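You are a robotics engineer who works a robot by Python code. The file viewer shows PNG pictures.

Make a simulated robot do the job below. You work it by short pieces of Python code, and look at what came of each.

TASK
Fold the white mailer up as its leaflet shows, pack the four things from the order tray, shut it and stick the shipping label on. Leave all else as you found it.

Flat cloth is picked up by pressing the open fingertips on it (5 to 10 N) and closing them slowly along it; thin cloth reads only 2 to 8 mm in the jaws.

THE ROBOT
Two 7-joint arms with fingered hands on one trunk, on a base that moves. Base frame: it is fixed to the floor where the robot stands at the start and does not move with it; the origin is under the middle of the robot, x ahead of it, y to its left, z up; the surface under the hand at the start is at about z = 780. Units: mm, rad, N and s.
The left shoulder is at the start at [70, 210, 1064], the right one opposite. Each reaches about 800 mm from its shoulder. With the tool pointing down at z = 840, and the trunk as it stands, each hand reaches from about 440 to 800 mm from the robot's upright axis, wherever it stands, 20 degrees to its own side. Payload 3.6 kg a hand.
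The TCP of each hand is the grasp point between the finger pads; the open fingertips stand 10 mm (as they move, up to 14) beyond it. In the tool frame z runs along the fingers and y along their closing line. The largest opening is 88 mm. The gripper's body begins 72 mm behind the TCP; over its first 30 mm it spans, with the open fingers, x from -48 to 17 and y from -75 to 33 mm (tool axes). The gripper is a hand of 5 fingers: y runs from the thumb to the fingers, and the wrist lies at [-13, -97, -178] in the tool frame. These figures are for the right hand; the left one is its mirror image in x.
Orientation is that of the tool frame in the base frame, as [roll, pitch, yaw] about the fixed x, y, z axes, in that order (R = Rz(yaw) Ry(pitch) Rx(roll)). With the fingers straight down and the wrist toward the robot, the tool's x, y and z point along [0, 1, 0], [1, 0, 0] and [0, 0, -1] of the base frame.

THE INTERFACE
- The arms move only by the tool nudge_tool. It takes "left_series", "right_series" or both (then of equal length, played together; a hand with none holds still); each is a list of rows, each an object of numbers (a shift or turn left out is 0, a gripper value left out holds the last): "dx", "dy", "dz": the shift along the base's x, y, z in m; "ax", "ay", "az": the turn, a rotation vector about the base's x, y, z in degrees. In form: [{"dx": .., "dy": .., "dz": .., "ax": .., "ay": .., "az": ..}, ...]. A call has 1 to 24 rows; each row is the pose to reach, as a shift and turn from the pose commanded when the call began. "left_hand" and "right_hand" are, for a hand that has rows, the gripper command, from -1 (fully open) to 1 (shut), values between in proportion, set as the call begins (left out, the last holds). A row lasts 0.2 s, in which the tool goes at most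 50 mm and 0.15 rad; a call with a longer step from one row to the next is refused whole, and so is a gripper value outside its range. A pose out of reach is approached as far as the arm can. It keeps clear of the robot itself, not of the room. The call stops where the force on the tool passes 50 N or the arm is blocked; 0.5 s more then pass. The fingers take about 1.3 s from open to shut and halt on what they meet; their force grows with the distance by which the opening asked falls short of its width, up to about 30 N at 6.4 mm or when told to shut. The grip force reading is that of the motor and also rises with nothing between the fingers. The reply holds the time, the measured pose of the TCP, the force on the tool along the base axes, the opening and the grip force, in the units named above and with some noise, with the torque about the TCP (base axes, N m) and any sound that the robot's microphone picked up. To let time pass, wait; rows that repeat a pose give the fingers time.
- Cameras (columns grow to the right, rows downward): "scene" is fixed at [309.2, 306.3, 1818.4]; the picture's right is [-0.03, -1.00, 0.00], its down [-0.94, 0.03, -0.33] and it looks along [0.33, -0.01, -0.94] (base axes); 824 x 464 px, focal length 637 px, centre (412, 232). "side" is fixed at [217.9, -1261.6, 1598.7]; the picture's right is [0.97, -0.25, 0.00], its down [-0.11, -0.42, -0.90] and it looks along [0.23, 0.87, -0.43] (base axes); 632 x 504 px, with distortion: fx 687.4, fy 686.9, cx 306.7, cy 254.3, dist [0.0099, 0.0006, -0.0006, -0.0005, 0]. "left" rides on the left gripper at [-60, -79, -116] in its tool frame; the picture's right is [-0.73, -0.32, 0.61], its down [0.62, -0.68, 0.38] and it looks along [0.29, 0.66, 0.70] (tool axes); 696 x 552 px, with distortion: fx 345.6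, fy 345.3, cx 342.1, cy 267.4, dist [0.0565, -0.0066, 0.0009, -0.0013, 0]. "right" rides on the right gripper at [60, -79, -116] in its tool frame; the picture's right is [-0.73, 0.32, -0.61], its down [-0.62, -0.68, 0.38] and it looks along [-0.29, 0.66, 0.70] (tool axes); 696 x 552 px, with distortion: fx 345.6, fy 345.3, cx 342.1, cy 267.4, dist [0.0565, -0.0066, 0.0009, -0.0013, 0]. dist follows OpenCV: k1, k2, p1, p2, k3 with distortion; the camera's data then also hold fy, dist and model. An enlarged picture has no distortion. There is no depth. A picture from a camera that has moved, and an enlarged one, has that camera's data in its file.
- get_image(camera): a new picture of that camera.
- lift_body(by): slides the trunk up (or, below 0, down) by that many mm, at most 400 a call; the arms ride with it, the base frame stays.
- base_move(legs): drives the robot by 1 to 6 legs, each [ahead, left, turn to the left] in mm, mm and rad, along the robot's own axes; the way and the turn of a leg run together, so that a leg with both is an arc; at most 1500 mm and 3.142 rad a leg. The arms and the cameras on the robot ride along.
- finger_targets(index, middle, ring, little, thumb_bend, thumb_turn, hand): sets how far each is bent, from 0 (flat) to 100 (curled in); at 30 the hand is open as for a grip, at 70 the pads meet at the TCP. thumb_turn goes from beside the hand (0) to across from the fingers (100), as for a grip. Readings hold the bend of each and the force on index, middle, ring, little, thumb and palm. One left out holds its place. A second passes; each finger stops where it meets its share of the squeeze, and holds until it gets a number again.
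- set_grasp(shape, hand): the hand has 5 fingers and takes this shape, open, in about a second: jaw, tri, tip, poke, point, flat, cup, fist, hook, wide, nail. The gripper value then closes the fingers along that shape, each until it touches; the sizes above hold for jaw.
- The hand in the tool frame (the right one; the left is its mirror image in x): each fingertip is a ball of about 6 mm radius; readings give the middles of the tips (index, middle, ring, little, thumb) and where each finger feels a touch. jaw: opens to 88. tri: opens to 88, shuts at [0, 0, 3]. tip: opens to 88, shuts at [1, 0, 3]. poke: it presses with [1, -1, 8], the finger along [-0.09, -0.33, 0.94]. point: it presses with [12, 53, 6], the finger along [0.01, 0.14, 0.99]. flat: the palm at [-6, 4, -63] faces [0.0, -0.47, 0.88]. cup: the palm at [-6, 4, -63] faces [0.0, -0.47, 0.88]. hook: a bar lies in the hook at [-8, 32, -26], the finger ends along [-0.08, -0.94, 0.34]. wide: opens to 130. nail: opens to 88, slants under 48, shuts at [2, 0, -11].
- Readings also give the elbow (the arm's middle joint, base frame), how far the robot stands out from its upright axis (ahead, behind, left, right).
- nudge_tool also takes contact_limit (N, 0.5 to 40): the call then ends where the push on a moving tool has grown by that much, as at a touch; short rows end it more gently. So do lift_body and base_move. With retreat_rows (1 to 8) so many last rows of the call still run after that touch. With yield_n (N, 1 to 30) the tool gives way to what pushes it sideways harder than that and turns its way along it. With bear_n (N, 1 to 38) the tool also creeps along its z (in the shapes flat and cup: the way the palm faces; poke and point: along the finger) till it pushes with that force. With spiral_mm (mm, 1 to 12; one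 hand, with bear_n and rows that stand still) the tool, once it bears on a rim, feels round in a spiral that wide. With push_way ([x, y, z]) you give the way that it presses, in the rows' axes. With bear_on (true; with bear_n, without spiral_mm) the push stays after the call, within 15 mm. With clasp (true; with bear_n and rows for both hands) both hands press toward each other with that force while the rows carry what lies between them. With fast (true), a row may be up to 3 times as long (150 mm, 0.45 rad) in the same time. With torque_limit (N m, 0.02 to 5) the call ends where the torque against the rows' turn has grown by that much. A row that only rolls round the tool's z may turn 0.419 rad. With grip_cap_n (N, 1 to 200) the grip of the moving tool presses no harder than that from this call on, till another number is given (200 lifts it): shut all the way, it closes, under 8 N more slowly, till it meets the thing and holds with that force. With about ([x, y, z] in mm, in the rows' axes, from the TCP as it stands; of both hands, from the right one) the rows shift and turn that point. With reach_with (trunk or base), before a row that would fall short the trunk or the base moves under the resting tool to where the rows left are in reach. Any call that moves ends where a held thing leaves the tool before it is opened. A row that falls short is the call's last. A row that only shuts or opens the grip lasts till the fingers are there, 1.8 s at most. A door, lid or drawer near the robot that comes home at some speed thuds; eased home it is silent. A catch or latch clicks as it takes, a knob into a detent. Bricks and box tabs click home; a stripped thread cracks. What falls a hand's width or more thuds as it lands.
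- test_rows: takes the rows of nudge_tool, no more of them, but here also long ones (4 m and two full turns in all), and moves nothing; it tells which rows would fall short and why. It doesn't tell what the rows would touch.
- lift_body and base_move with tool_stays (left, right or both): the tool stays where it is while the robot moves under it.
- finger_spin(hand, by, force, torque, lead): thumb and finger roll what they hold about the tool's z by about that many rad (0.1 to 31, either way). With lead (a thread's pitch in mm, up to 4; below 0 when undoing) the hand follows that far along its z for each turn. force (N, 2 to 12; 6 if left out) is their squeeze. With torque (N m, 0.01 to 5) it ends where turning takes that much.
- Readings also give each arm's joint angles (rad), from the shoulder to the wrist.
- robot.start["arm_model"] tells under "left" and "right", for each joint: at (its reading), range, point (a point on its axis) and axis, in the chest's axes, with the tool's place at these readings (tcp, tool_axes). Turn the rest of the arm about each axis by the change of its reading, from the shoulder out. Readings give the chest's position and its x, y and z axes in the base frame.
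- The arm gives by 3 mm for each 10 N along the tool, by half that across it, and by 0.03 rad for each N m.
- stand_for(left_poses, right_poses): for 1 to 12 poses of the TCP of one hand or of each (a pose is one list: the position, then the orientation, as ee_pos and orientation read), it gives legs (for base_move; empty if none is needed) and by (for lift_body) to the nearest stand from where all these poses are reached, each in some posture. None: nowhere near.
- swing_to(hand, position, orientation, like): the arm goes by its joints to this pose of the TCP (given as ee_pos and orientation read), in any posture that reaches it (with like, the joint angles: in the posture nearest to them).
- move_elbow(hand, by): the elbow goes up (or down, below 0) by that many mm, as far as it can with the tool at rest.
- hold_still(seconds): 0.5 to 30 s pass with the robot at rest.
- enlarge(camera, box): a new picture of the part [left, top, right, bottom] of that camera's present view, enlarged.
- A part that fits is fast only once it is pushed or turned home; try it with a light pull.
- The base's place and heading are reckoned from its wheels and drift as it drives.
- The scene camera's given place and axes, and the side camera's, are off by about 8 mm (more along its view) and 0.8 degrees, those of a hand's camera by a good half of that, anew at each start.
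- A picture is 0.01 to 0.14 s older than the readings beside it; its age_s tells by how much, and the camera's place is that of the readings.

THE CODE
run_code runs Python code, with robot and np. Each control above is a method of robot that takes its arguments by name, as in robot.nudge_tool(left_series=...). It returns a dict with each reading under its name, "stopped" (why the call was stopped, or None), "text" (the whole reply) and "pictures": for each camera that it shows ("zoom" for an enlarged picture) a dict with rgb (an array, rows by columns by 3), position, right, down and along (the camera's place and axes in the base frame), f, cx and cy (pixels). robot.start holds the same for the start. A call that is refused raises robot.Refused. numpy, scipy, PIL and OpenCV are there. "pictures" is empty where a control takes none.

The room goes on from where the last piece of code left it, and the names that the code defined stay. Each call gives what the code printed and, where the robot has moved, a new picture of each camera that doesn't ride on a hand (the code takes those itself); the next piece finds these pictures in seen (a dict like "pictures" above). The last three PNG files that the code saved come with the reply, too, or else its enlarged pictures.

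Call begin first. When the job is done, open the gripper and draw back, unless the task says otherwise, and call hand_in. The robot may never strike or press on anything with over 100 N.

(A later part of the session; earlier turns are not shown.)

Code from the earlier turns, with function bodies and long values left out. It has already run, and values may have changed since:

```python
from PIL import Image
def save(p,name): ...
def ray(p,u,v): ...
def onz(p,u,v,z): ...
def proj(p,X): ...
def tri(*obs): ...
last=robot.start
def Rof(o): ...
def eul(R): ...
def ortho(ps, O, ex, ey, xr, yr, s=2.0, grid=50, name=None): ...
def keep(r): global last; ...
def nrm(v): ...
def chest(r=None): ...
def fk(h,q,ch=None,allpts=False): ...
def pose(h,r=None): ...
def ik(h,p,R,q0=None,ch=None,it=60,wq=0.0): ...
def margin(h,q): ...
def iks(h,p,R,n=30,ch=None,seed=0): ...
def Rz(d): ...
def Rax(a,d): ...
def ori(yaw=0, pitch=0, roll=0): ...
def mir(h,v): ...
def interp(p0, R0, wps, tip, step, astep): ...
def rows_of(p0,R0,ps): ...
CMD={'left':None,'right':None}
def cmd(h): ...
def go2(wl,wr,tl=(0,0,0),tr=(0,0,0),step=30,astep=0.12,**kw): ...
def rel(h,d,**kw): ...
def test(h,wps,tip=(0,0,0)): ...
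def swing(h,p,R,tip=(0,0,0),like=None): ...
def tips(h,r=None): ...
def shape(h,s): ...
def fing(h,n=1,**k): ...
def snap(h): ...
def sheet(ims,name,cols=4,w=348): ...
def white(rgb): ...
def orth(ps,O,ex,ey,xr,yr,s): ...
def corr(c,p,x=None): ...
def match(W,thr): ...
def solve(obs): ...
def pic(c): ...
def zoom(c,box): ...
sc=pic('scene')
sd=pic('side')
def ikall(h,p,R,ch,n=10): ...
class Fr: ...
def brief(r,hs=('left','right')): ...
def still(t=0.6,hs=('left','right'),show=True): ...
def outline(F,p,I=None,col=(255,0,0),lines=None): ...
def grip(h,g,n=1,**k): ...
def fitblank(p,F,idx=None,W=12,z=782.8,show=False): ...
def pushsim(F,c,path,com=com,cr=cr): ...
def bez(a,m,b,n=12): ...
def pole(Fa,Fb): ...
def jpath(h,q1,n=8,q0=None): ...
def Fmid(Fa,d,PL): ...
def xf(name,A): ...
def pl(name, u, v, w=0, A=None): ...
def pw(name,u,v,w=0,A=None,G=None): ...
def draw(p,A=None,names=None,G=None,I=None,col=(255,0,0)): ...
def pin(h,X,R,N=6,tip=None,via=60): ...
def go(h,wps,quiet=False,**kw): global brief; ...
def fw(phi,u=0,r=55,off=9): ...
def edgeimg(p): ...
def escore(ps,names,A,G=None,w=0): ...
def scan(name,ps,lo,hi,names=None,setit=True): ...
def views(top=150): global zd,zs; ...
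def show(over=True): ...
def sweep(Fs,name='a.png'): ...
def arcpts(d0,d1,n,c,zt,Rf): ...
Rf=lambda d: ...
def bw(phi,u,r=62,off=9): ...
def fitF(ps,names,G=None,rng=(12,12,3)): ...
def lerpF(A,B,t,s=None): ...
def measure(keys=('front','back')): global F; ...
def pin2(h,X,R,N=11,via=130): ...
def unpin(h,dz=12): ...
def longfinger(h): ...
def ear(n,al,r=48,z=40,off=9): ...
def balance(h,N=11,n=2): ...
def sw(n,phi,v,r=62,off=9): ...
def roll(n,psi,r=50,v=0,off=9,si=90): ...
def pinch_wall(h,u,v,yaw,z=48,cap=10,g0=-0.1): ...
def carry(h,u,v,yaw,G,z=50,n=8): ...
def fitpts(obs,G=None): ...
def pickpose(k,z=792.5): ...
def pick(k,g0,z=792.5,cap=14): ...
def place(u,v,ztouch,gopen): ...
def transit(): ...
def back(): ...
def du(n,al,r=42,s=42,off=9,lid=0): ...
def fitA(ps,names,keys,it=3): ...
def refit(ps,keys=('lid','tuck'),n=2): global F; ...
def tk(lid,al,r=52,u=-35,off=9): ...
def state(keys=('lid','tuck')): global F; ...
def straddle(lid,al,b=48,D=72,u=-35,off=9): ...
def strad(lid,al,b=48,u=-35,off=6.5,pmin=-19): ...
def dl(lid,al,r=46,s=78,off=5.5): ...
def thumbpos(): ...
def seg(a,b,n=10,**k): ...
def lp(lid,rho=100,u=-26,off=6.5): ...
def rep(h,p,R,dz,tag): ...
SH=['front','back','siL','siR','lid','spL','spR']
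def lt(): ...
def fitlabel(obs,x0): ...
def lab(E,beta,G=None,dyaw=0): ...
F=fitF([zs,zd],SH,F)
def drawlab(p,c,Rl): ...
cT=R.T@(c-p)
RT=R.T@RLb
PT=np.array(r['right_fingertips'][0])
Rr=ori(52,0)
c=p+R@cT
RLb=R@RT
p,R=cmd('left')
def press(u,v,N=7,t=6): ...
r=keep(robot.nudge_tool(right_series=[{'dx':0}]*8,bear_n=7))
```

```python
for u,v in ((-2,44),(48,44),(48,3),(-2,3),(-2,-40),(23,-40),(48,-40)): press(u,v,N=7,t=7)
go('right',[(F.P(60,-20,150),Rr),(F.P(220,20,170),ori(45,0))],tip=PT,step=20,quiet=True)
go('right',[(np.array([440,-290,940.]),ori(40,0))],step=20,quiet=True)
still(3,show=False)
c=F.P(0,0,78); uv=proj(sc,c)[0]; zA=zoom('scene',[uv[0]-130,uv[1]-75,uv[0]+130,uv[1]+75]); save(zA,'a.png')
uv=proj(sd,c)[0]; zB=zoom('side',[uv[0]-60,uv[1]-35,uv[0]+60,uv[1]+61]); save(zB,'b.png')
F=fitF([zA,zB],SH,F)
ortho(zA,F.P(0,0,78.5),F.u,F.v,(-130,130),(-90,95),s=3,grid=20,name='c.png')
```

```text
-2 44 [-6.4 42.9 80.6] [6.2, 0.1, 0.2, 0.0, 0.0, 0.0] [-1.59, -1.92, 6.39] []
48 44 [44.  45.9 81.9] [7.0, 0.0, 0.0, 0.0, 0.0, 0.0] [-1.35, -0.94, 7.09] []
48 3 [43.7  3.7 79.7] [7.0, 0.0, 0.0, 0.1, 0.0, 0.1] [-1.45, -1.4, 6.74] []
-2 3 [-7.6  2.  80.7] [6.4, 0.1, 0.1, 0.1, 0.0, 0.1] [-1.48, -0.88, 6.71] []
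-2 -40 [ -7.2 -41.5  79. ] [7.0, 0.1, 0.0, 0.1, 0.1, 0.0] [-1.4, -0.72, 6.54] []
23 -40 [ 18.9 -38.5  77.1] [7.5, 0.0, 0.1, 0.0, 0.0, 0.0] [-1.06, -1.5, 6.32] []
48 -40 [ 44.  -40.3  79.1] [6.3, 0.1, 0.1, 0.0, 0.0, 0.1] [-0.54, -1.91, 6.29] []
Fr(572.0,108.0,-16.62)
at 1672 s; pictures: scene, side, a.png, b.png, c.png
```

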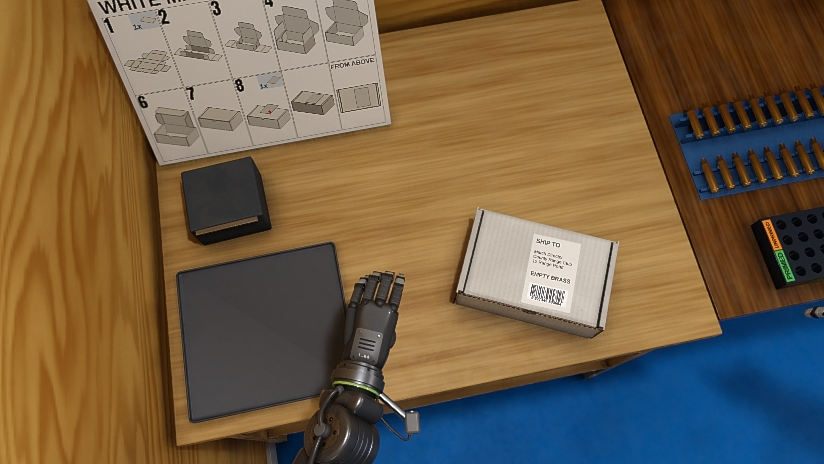

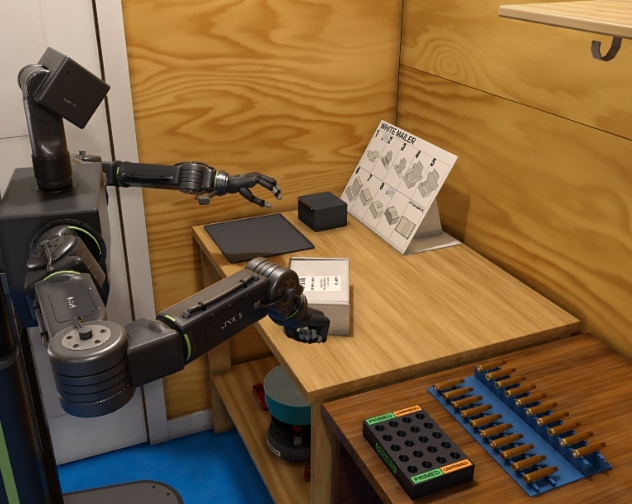

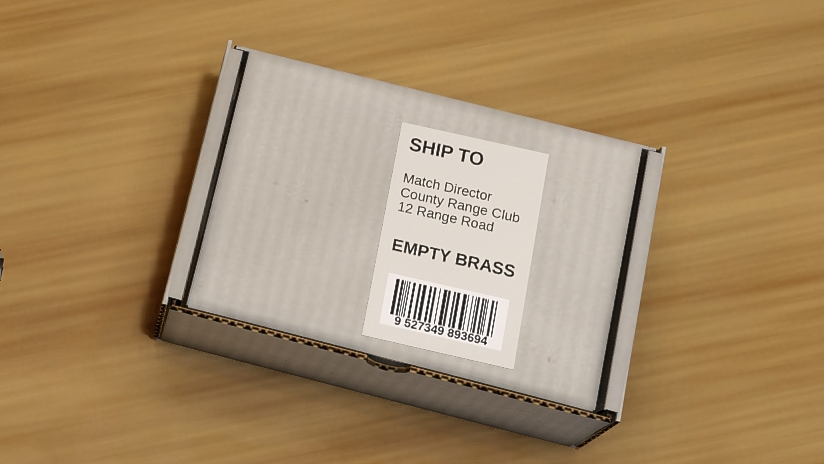

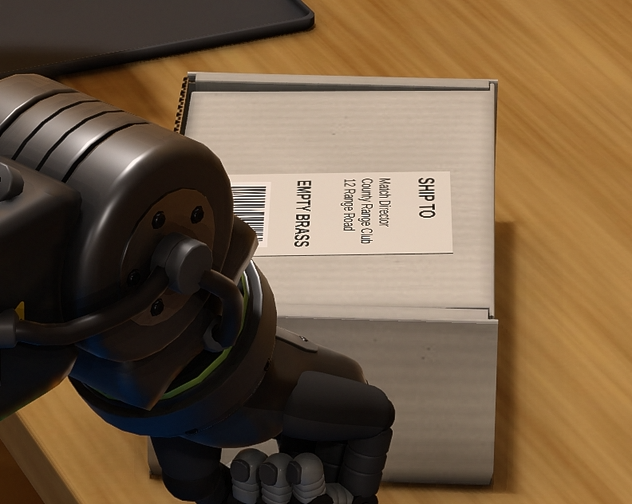

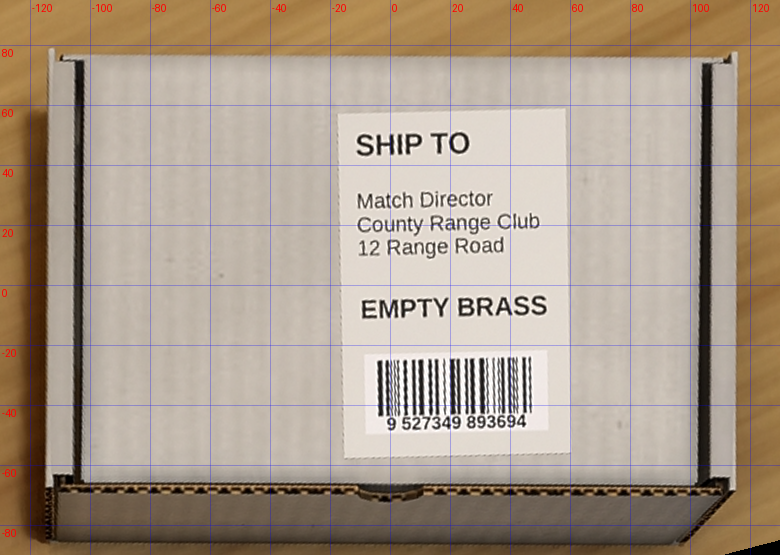

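```python
shape('right','jaw'); shape('right','jaw'); r=grip('right',0.2,n=2); CMD['right']=None
go('right',[(F.P(120,-10,160),ori(45,0))],step=25,quiet=True)
pin2('right',F.P(21,-4,79),ori(50,0),N=12,via=60); still(2,hs=('right',))
print([F.L(t).round(1) for t in tips('right')])
unpin('right',20)
go('right',[(F.P(60,-10,160),ori(50,0)),(np.array([430,-200,960.]),ori(40,0)),(np.array([400,-330,990.]),ori(30,10))],step=25,quiet=True)
grip('right',-1,n=2,grip_cap_n=200)
shape('left','jaw'); shape('left','jaw'); grip('left',-1,n=2,grip_cap_n=200); CMD['left']=None
go('left',[(np.array([450,350,1030.]),ori(-10,45))],step=20,quiet=True)
still(20)
s1=pic('scene'); s0=robot.start['pictures']['scene']['rgb']
Image.fromarray(((s0.astype(float)+s1['rgb'])/2).astype(np.uint8)).resize((1236,696),Image.LANCZOS).save('c.png')
c=F.P(0,0,78); uv=proj(sc,c)[0]; zA=zoom('scene',[uv[0]-130,uv[1]-75,uv[0]+130,uv[1]+75]); save(zA,'a.png')
uv=proj(sd,c)[0]; zB=zoom('side',[uv[0]-60,uv[1]-35,uv[0]+60,uv[1]+61]); save(zB,'b.png')
```

```text
R p=[561.1  91.4 868.6] F=[ 0.8 -0.2 10.2] ff=[4.4, 7.2, 0.0, 0.1, 0.1, 0.0] w=35.4 q=[1.7, 0.19, -1.91, 1.43, 1.43, -0.67, 0.5]
R p=[561.1  91.2 868.6] F=[-0.7 -0.1 11.7] ff=[1.8, 9.7, 0.1, 0.0, 0.0, 0.0] w=35.9 q=[1.7, 0.19, -1.91, 1.43, 1.43, -0.67, 0.5]
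[array([-5. , -1.1, 82.9]), array([ 1.9, 11.7, 83.3]), array([ 5.8, 25.4, 85.8]), array([10.4, 37.6, 95.7]), array([ 41. , -14.7,  83.5])]
L p=[ 452.8  350.  1030.2] F=[ 0. -0.  0.] ff=[0.1, 0.0, 0.0, 0.0, 0.0, 0.1] w=80.6 q=[-0.85, 1.13, 0.99, 2.42, 0.79, -0.5, 0.63]
R p=[ 397.5 -331.3  985.1] F=[-0. -0. -0.] ff=[0.0, 0.0, 0.0, 0.1, 0.1, 0.0] w=83.0 q=[2.13, 1.81, -1.87, 2.29, 1.65, -1.02, -0.02]
at 1724 s; pictures: scene, side, c.png, a.png, b.png
```

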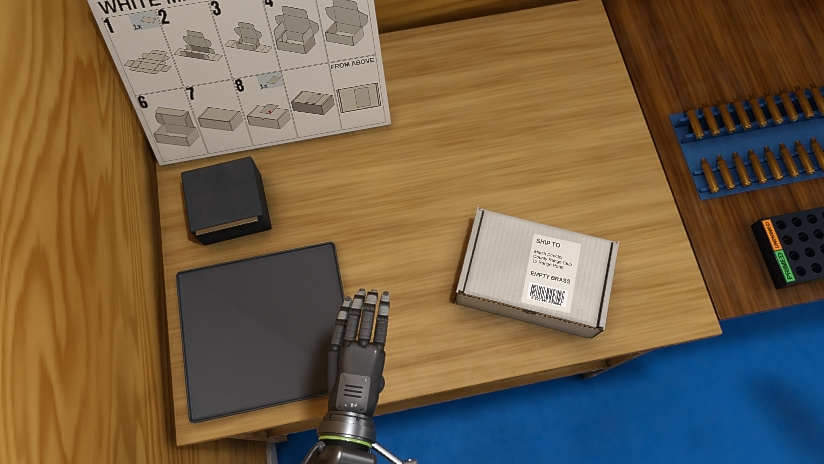

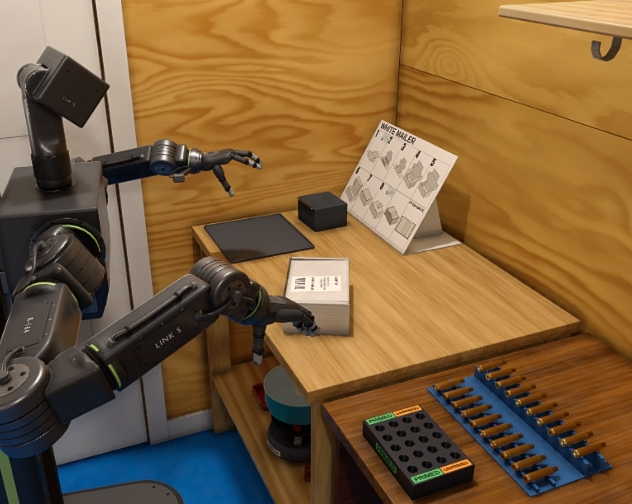

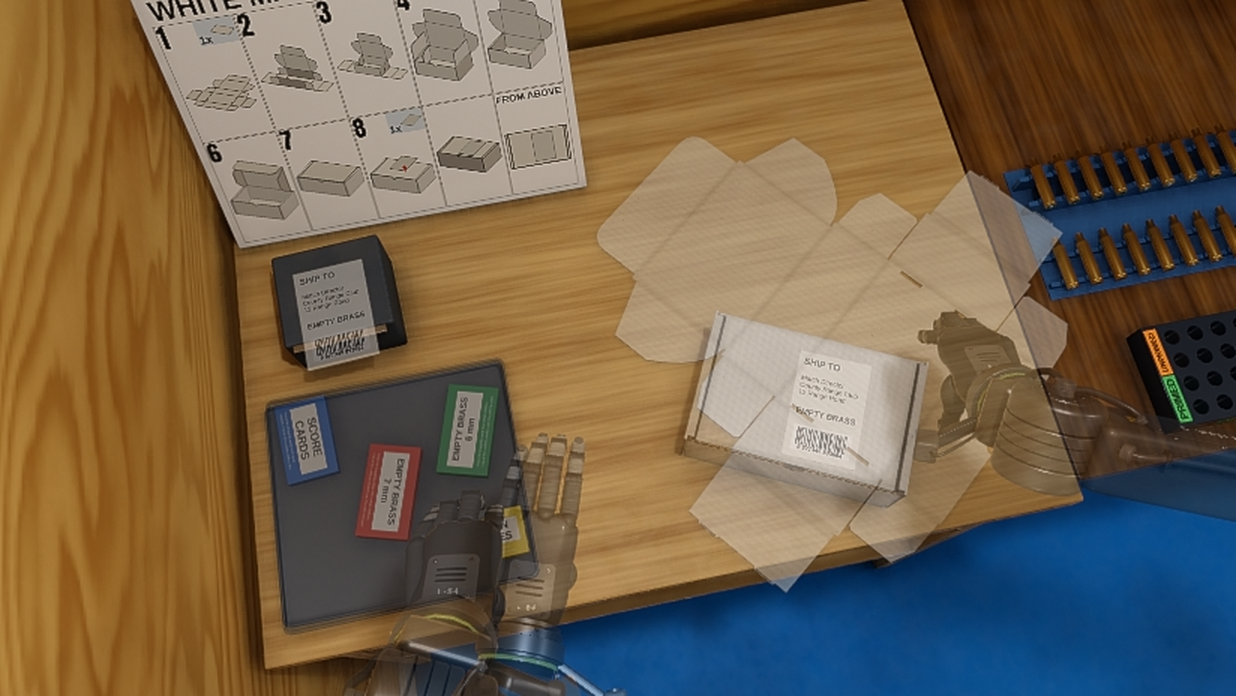

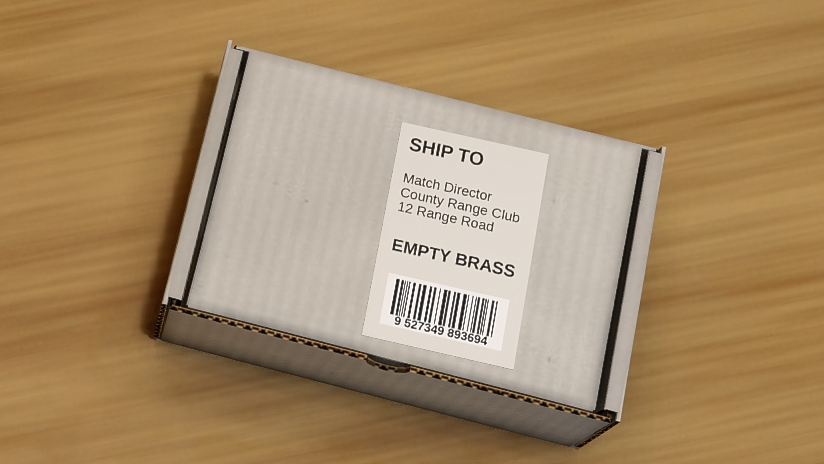

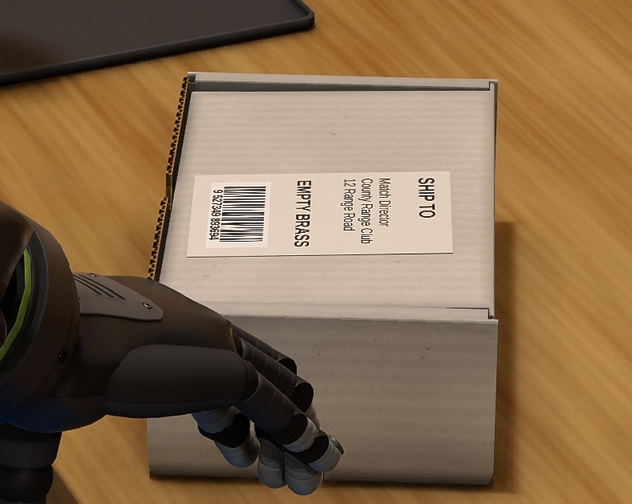

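Request:
hand_in()

```text
Handed in.
```

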